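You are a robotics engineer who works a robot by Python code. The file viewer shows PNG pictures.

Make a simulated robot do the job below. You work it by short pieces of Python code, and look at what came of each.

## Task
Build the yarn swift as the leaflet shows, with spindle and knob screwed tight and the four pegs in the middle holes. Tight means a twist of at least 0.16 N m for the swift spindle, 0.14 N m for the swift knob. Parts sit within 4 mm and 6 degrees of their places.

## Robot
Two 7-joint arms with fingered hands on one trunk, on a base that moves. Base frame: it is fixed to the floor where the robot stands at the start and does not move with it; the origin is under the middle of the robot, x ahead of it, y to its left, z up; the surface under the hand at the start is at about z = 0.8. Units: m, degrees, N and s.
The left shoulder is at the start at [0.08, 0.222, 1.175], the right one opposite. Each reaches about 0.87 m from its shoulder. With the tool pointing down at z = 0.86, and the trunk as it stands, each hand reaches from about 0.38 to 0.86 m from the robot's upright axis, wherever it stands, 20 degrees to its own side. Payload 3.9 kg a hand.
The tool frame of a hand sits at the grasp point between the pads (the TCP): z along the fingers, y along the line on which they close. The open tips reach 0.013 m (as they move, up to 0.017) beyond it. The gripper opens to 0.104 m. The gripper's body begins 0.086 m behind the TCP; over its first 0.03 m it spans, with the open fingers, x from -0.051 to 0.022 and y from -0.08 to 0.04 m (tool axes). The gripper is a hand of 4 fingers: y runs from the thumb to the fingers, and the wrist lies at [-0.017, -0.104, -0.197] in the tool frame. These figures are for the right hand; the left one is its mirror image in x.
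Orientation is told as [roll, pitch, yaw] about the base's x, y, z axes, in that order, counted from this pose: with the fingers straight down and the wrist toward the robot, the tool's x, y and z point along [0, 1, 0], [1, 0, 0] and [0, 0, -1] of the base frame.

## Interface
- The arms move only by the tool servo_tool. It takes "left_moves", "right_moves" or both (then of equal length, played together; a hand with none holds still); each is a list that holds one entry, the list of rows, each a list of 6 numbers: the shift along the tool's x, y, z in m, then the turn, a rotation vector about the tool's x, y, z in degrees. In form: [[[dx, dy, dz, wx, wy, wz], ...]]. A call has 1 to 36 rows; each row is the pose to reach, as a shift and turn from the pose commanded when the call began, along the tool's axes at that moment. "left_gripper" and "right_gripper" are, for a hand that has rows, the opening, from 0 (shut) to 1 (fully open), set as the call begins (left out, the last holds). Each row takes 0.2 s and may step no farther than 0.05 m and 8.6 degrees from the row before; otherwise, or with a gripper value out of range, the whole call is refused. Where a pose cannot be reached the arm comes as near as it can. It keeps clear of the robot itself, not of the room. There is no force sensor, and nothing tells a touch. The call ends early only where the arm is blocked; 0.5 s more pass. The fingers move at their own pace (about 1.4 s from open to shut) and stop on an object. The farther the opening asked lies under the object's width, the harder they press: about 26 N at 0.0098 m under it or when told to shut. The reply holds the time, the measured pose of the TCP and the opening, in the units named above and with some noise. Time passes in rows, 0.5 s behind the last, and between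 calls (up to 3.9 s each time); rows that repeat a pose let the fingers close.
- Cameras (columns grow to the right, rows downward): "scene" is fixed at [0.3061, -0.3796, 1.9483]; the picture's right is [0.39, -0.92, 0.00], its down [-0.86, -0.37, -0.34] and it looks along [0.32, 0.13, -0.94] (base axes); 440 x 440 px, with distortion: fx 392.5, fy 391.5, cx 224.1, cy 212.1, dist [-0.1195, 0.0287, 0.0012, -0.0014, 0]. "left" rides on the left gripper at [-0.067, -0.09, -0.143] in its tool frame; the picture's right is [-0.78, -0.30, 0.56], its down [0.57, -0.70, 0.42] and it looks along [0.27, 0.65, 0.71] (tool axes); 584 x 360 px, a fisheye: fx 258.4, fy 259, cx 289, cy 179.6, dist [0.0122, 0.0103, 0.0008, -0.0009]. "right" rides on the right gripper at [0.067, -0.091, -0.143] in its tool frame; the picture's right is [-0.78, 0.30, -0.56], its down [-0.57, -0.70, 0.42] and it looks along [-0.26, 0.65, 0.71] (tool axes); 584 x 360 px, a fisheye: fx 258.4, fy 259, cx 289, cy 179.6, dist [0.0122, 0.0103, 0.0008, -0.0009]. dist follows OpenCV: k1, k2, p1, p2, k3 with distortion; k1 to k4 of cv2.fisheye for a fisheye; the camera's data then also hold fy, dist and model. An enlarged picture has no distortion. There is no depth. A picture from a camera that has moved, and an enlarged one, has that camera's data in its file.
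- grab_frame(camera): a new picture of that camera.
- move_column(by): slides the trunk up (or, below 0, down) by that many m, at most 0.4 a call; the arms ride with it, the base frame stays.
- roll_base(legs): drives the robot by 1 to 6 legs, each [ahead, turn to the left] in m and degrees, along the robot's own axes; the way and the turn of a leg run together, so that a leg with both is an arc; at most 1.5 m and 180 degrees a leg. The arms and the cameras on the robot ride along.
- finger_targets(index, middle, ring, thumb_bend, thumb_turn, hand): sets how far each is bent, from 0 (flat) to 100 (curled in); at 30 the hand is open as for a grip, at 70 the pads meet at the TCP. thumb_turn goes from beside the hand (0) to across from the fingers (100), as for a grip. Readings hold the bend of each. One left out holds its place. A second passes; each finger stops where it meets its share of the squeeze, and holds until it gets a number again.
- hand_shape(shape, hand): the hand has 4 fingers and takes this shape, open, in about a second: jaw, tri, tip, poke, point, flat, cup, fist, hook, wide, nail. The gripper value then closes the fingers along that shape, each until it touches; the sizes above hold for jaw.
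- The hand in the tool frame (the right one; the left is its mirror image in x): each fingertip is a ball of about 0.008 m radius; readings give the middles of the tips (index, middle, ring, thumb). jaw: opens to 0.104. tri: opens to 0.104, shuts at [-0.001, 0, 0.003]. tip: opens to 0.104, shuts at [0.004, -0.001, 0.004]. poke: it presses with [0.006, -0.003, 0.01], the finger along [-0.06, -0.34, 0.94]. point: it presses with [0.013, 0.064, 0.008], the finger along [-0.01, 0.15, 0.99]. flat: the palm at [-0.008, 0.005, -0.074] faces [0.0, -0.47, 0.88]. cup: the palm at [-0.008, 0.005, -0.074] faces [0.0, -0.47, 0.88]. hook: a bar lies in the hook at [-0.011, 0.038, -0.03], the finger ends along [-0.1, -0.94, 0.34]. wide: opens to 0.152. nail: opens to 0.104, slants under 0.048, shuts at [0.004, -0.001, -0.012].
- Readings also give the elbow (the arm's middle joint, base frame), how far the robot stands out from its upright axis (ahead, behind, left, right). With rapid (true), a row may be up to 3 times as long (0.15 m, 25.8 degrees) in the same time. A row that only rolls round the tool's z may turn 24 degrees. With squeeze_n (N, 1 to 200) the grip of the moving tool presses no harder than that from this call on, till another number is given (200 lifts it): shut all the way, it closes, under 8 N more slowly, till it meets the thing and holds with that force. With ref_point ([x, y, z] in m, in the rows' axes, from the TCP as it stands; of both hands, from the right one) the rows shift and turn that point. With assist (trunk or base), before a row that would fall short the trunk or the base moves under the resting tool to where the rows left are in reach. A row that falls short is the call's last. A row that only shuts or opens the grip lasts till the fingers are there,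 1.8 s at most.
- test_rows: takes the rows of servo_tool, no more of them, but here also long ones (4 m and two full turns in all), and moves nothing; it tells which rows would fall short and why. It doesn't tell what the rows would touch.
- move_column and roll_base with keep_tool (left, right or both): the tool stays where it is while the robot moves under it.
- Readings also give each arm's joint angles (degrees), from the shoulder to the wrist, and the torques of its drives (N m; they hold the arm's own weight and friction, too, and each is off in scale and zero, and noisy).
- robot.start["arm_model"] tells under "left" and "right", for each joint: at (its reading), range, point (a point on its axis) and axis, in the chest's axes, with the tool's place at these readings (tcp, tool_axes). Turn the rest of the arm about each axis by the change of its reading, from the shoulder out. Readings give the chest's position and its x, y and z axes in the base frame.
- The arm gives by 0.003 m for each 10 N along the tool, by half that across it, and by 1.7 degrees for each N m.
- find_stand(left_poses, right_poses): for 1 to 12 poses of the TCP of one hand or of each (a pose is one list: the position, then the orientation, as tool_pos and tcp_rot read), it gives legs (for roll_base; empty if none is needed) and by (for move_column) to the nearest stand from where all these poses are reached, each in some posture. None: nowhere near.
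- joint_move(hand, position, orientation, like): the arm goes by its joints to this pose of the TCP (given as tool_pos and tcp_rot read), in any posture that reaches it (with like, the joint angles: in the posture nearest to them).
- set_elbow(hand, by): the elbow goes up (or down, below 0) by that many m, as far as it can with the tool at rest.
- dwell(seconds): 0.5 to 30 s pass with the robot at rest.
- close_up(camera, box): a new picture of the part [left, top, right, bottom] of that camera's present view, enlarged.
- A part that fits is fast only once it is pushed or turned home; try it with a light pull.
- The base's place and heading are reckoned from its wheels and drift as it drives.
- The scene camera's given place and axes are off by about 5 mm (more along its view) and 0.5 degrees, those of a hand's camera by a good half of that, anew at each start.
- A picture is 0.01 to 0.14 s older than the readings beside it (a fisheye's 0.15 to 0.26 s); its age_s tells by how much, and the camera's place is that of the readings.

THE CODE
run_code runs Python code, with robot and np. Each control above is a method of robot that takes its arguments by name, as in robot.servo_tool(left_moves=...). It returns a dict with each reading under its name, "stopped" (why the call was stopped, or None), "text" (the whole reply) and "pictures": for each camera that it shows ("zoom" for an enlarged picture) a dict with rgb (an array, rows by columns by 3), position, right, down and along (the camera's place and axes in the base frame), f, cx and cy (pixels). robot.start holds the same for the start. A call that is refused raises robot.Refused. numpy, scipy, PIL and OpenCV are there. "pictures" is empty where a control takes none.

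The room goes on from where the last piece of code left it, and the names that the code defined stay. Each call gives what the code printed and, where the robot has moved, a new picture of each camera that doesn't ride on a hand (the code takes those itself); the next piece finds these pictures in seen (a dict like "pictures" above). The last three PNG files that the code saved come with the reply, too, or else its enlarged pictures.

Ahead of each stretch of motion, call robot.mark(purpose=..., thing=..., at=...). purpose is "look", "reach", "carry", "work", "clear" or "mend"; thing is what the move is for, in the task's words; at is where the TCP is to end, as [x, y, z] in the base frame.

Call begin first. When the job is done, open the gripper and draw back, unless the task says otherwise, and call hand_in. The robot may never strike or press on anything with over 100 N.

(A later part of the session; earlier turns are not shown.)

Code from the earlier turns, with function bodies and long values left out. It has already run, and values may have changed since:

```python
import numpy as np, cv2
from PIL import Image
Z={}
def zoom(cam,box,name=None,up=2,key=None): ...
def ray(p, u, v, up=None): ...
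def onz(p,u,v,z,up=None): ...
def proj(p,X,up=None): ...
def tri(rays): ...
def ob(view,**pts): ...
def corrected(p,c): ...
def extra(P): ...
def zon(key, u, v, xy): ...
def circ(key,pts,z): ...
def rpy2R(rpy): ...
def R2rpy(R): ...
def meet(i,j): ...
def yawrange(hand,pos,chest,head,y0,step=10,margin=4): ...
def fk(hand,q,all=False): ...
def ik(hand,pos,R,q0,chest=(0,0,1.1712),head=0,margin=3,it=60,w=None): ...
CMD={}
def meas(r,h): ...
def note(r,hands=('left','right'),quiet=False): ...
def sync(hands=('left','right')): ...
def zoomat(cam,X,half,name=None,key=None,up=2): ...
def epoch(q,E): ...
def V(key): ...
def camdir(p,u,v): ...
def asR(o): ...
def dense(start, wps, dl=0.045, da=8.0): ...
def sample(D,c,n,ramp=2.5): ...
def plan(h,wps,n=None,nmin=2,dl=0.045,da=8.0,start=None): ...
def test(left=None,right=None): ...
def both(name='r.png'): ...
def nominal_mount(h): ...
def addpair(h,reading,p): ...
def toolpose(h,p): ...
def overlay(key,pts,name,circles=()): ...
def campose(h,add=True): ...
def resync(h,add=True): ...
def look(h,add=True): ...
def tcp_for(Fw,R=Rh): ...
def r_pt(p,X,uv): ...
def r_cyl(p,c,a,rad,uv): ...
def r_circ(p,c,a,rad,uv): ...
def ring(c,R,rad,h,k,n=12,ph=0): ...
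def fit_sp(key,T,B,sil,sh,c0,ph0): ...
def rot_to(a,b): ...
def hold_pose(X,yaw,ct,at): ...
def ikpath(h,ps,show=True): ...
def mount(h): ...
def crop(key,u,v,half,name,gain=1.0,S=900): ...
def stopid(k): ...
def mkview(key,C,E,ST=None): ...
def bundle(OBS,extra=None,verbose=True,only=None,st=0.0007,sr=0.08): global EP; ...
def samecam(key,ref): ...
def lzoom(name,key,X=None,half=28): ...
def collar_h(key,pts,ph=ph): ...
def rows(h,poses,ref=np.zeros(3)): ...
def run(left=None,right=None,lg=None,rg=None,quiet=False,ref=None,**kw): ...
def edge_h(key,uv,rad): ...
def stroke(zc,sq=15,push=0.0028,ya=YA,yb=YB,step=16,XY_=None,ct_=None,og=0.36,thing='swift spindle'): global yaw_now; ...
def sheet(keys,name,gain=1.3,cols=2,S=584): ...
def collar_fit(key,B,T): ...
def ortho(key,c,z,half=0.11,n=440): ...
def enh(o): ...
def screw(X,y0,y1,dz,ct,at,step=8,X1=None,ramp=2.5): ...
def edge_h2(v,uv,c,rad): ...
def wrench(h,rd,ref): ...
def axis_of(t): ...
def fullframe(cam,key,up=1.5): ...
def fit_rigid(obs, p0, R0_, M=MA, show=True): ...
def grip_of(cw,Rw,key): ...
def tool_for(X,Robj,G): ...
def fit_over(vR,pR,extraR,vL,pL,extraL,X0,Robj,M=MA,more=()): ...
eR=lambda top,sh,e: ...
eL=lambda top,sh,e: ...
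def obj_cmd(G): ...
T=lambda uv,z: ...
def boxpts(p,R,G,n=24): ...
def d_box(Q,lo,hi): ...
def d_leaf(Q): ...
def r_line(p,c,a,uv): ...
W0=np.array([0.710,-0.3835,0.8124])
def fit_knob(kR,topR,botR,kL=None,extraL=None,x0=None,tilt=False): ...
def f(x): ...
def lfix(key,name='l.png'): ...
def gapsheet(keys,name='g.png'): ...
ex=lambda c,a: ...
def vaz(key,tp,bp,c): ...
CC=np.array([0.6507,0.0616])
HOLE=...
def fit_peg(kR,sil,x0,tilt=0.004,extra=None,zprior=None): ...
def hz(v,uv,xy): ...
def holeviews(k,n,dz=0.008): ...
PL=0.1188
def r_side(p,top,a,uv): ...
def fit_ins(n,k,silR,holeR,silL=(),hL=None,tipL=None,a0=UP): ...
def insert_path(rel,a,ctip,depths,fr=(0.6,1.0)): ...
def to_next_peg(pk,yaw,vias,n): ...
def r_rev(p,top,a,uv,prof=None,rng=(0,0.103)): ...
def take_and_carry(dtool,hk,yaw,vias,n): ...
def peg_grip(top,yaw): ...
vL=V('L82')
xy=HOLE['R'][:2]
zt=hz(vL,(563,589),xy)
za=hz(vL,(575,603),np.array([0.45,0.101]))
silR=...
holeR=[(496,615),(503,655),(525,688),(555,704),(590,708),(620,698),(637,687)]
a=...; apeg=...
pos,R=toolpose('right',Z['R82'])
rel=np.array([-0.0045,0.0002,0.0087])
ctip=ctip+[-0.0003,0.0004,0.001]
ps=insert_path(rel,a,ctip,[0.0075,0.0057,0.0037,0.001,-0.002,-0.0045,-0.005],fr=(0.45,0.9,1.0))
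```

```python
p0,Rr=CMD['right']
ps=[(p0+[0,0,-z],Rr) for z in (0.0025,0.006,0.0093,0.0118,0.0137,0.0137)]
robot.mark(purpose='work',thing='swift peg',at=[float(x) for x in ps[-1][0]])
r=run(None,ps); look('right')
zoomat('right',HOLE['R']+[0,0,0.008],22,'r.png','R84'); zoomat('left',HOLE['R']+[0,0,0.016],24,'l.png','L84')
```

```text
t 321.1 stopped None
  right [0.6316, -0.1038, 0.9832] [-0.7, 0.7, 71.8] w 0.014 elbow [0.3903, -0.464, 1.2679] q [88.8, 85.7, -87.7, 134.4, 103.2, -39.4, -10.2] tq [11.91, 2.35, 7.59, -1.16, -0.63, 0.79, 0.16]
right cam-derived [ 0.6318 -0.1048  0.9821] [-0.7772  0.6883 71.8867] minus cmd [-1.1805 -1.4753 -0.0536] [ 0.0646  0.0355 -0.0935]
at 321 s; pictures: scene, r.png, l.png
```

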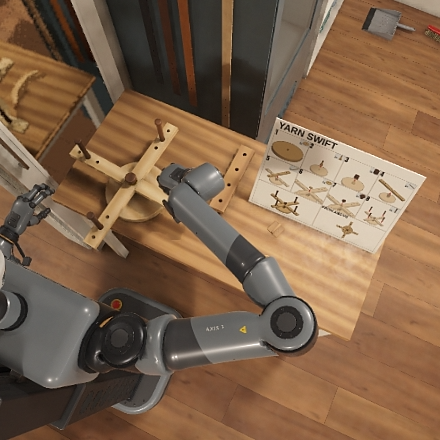

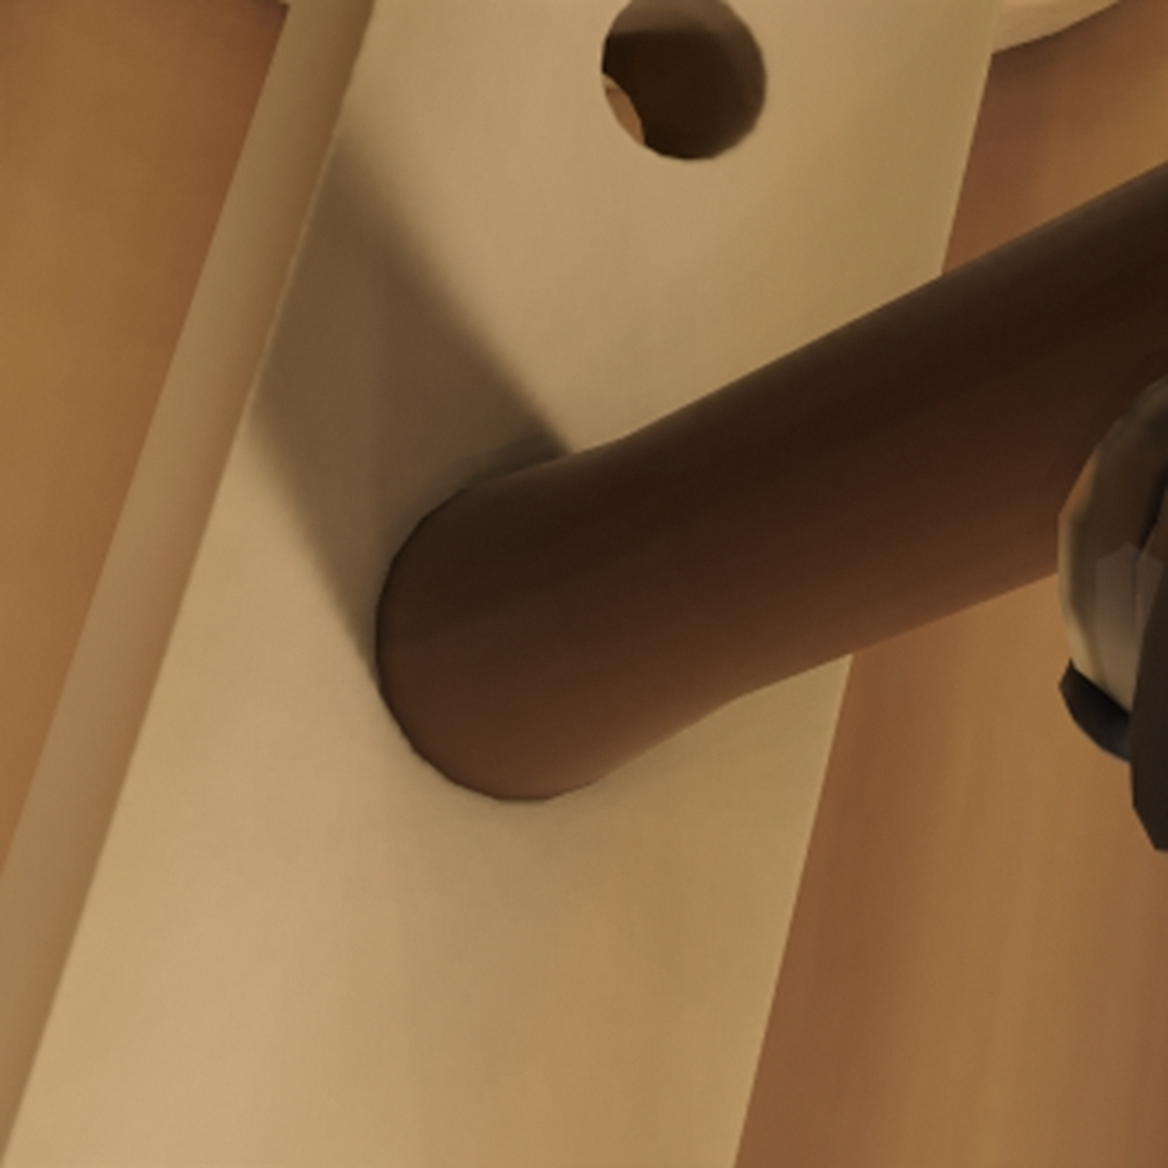

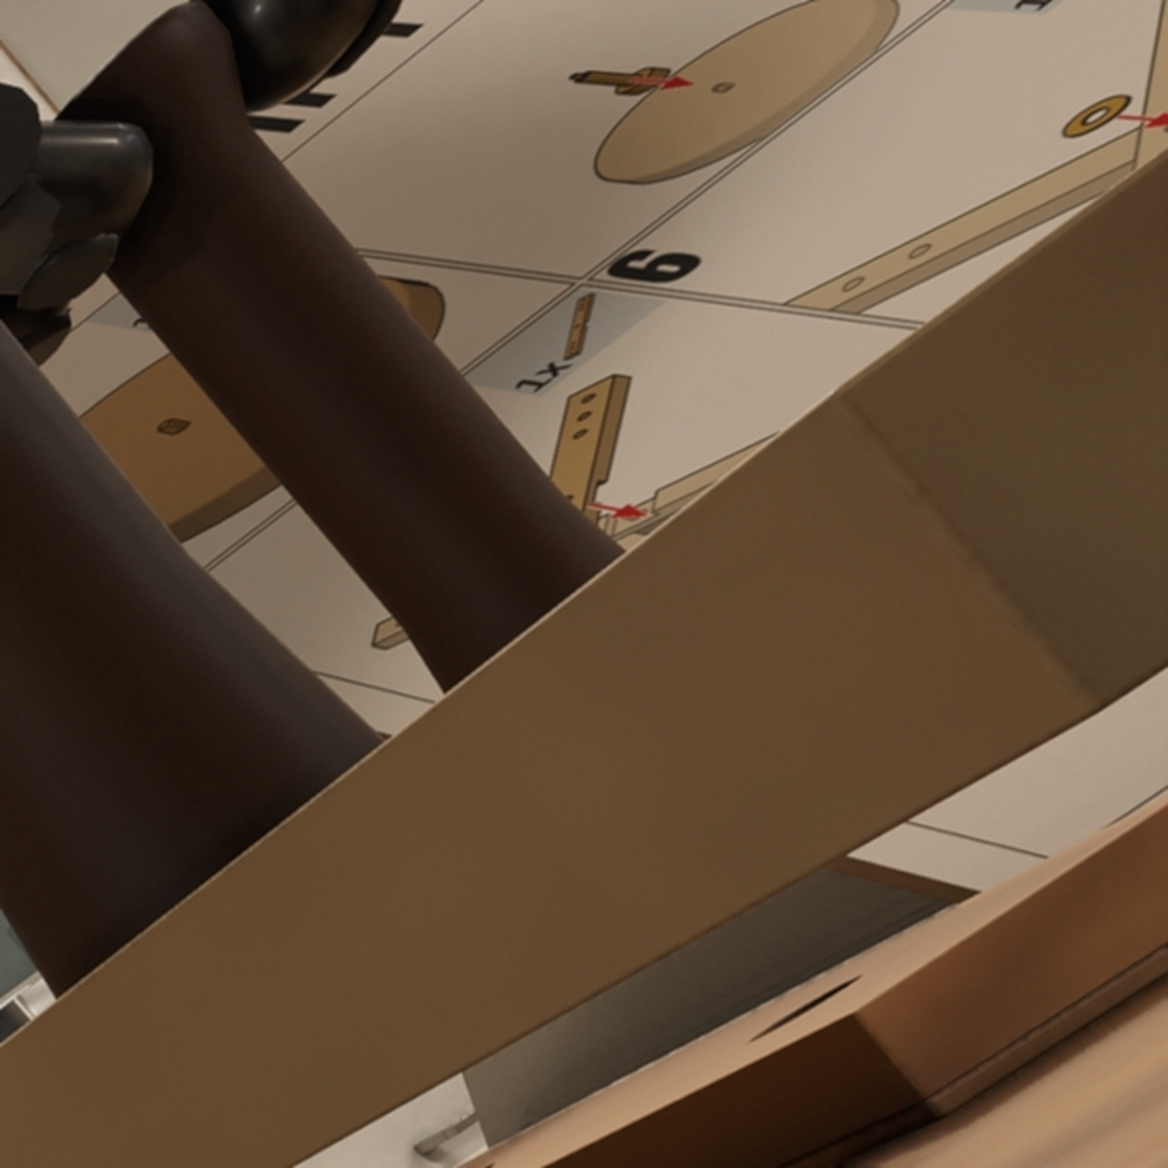

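```python
p0,Rr=CMD['right']
first=[(p0+[0,0,0.008],Rr),(p0+[0,0,0.024],Rr)]
end=np.array([0.625,-0.30,1.05])
path=first+plan('right',[(p0+[0,-0.014,0.05],71),([0.63,-0.21,1.05],66),(end,60)],start=first[-1],dl=0.04)
t=test(None,path)
if 'every row is in reach' in t['text']:
    robot.mark(purpose='clear',thing='swift peg',at=[float(x) for x in end])
    r=run(None,[CMD['right']],rg=0.42,quiet=True)
    r=run(None,path,rg=0.8)
    zoomat('scene',np.r_[CC,0.90],88,'s.png','S85')
    zoomat('left',np.r_[CC,0.875],60,'l.png','L85')
    zoomat('right',np.r_[CC,0.90],100,'r.png','R85')
```

```text
TEST every row is in reach
right fingertips at the last pose, as now bent (base frame): [[0.624, -0.287, 1.046], [0.64, -0.296, 1.046], [0.649, -0.32, 1.113], [0.617, -0.315, 1.047]]
t 325.0 stopped None
  right [0.6252, -0.3022, 1.0492] [0.3, -0.1, 60.2] w 0.0813 elbow [0.2512, -0.4933, 1.2874] q [85.0, 114.6, -79.0, 126.7, 131.4, -55.2, -38.4] tq [8.57, 2.7, 8.0, -1.78, -0.32, 0.54, 0.24]
at 325 s; pictures: scene, s.png, l.png, r.png
```

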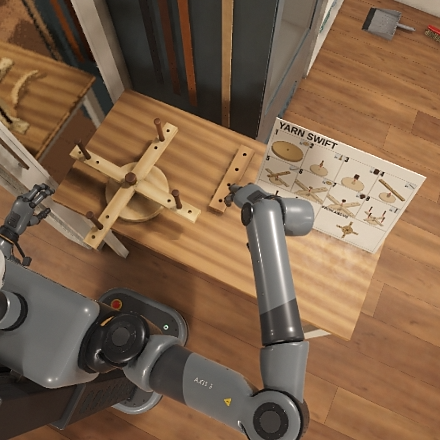

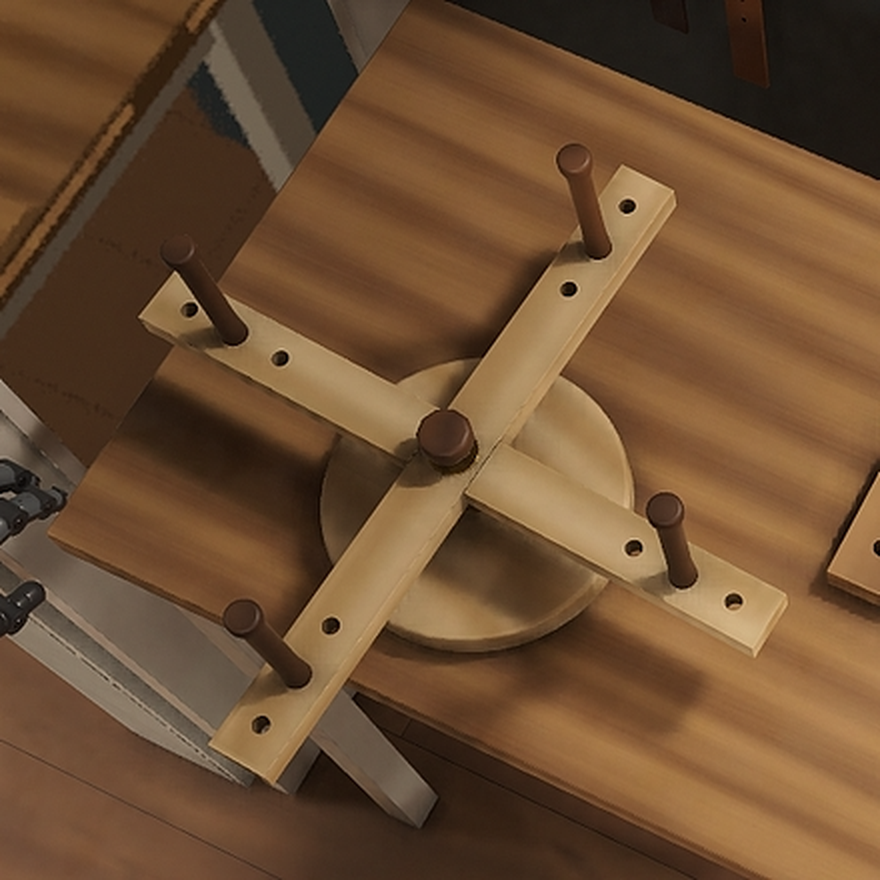

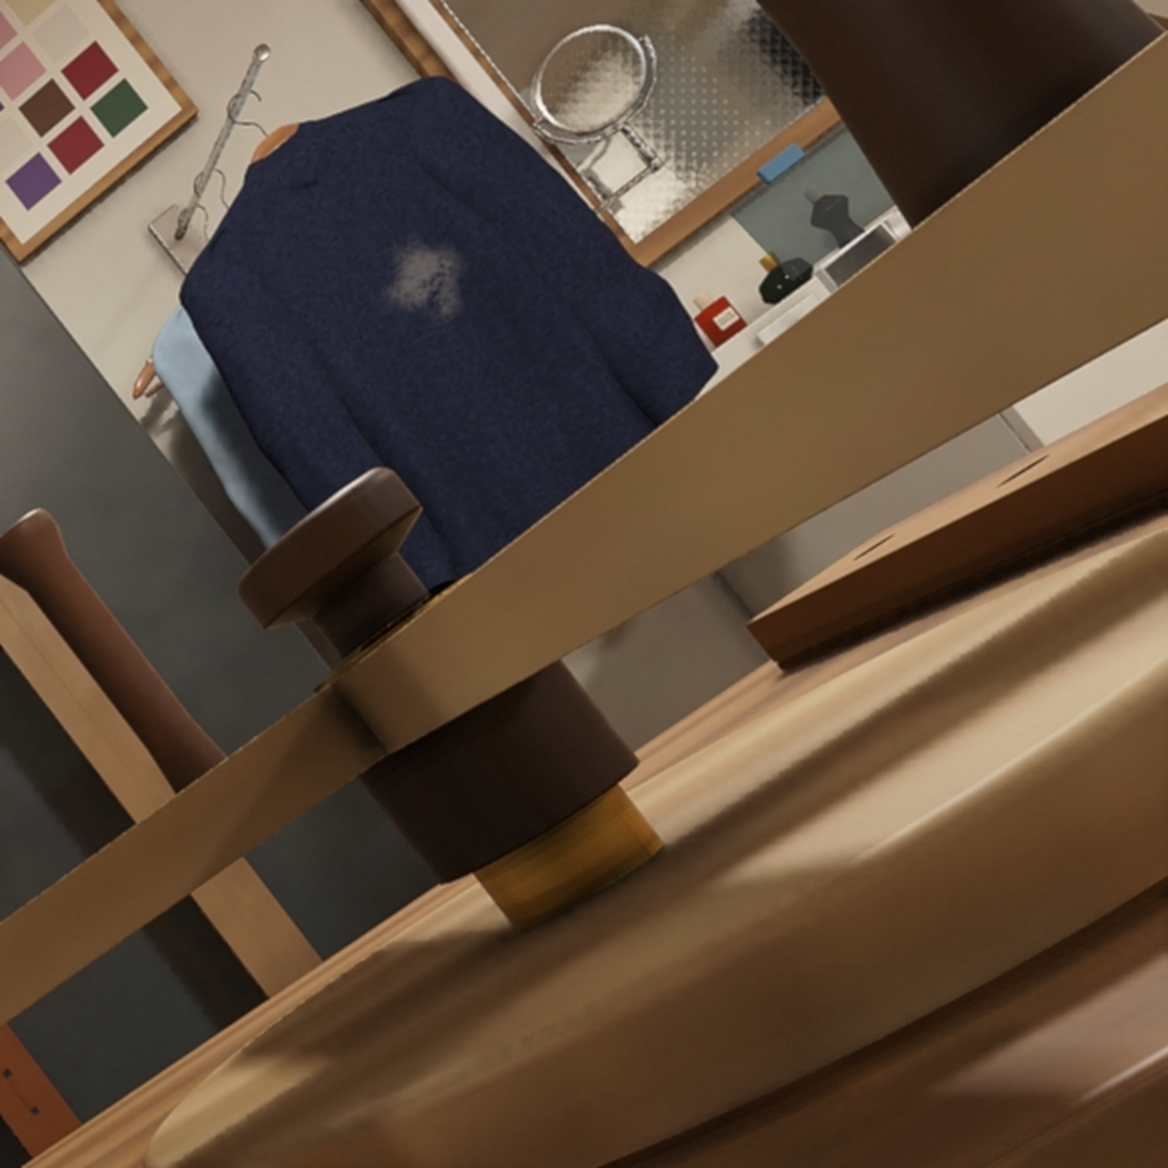

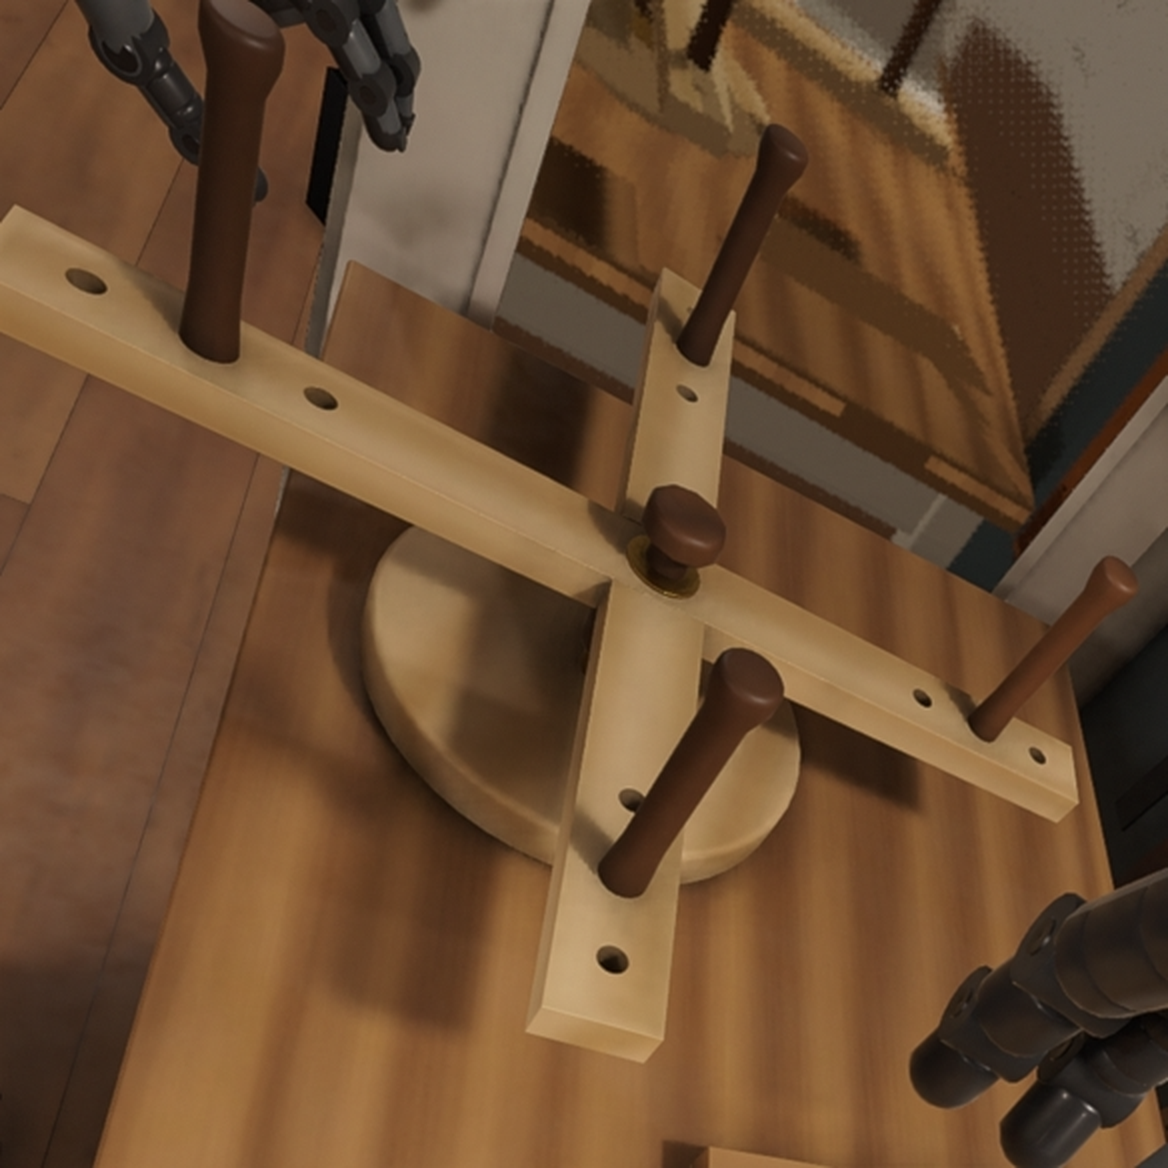

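```python
vS,vR=V('S85'),V('R85'); T={}
for k,s_,r_ in (('F',(574,158),(1119,577)),('L',(177,249),(786,147)),('N',(241,615),(243,22)),('R',(665,508),(750,678))):
    T[k],e=tri([ray(vS,*s_),ray(vR,*r_)]); print(k,T[k],np.round(np.array(e)*1000,1))
c=np.mean(list(T.values()),0); print('centre',c,'radii',[round(np.linalg.norm((T[k]-c)[:2]),4) for k in T])
print('knob top',tri([ray(vS,444,434),ray(vR,687,517)]))
a0=robot.start['pictures']['scene']['rgb']; a1=robot.grab_frame(camera='scene')['pictures']['scene']['rgb']
Image.fromarray(np.hstack([a0,a1])).resize((1760,880),Image.LANCZOS).save('cmp.png')
zoomat('right',W0,40,'r.png','R85w')
```

```text
F [0.8169 0.0449 0.9864] [0.2 0.2]
L [0.6703 0.23   0.9856] [0. 0.]
N [0.4867 0.0802 0.988 ] [0.1 0.1]
R [ 0.6335 -0.1031  0.9884] [0. 0.]
centre [0.6519 0.063  0.9871] radii [np.float64(0.166), np.float64(0.168), np.float64(0.166), np.float64(0.1671)]
knob top (array([0.6502, 0.0618, 0.914 ]), [0.00010192981578874405, 0.00010192981578872557])
at 325 s; pictures: cmp.png, r.png
```

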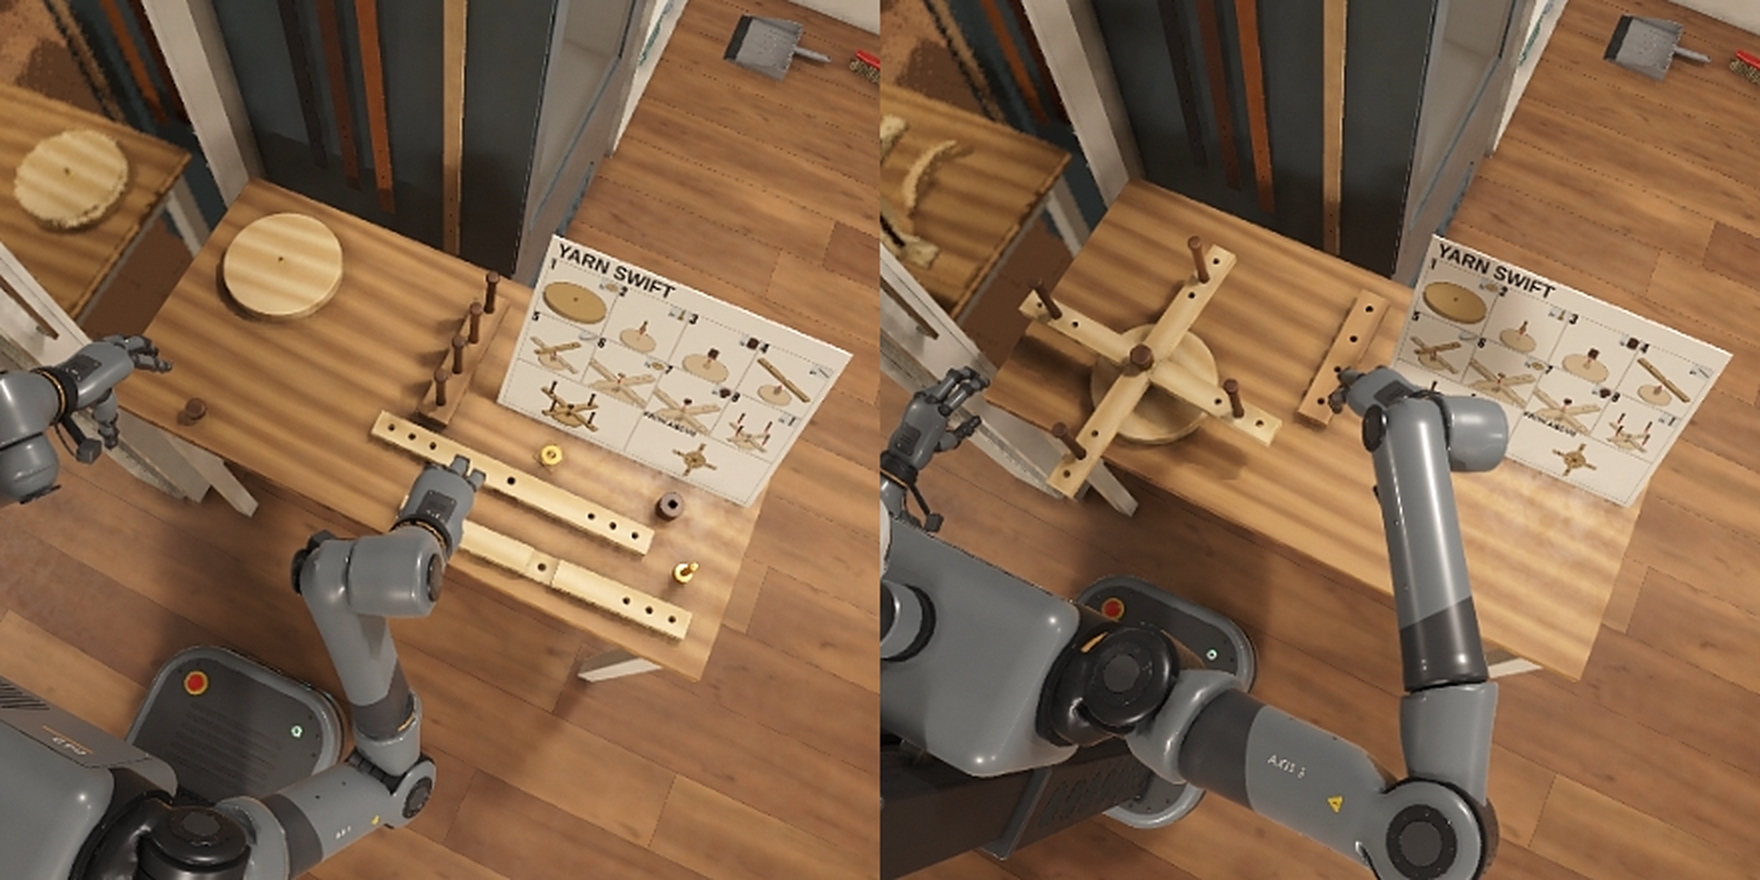

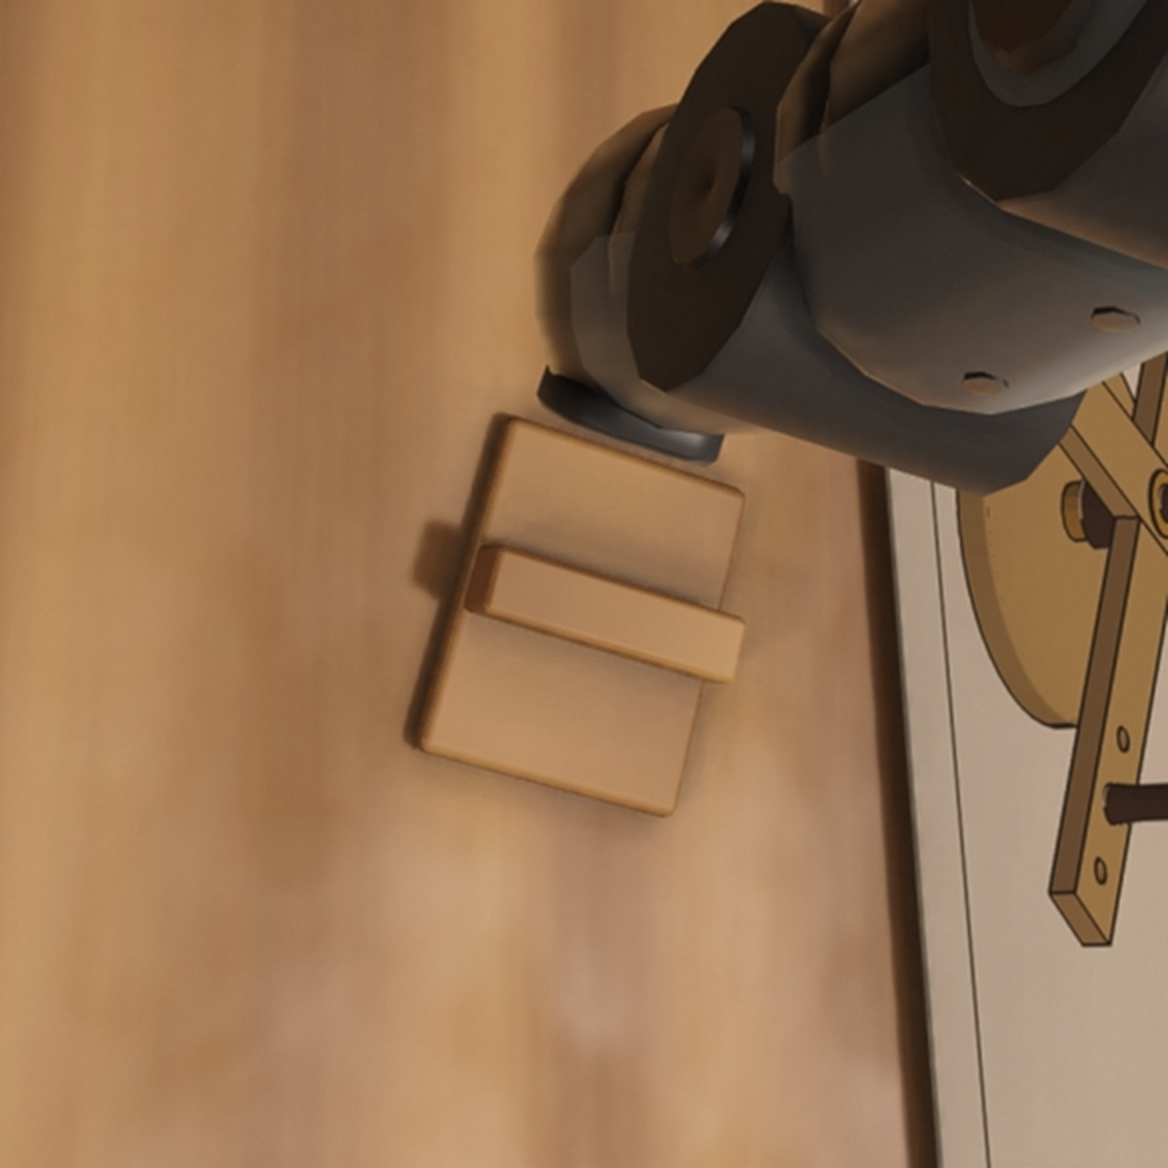

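Request:
hand_in()

```text
Handed in.
```

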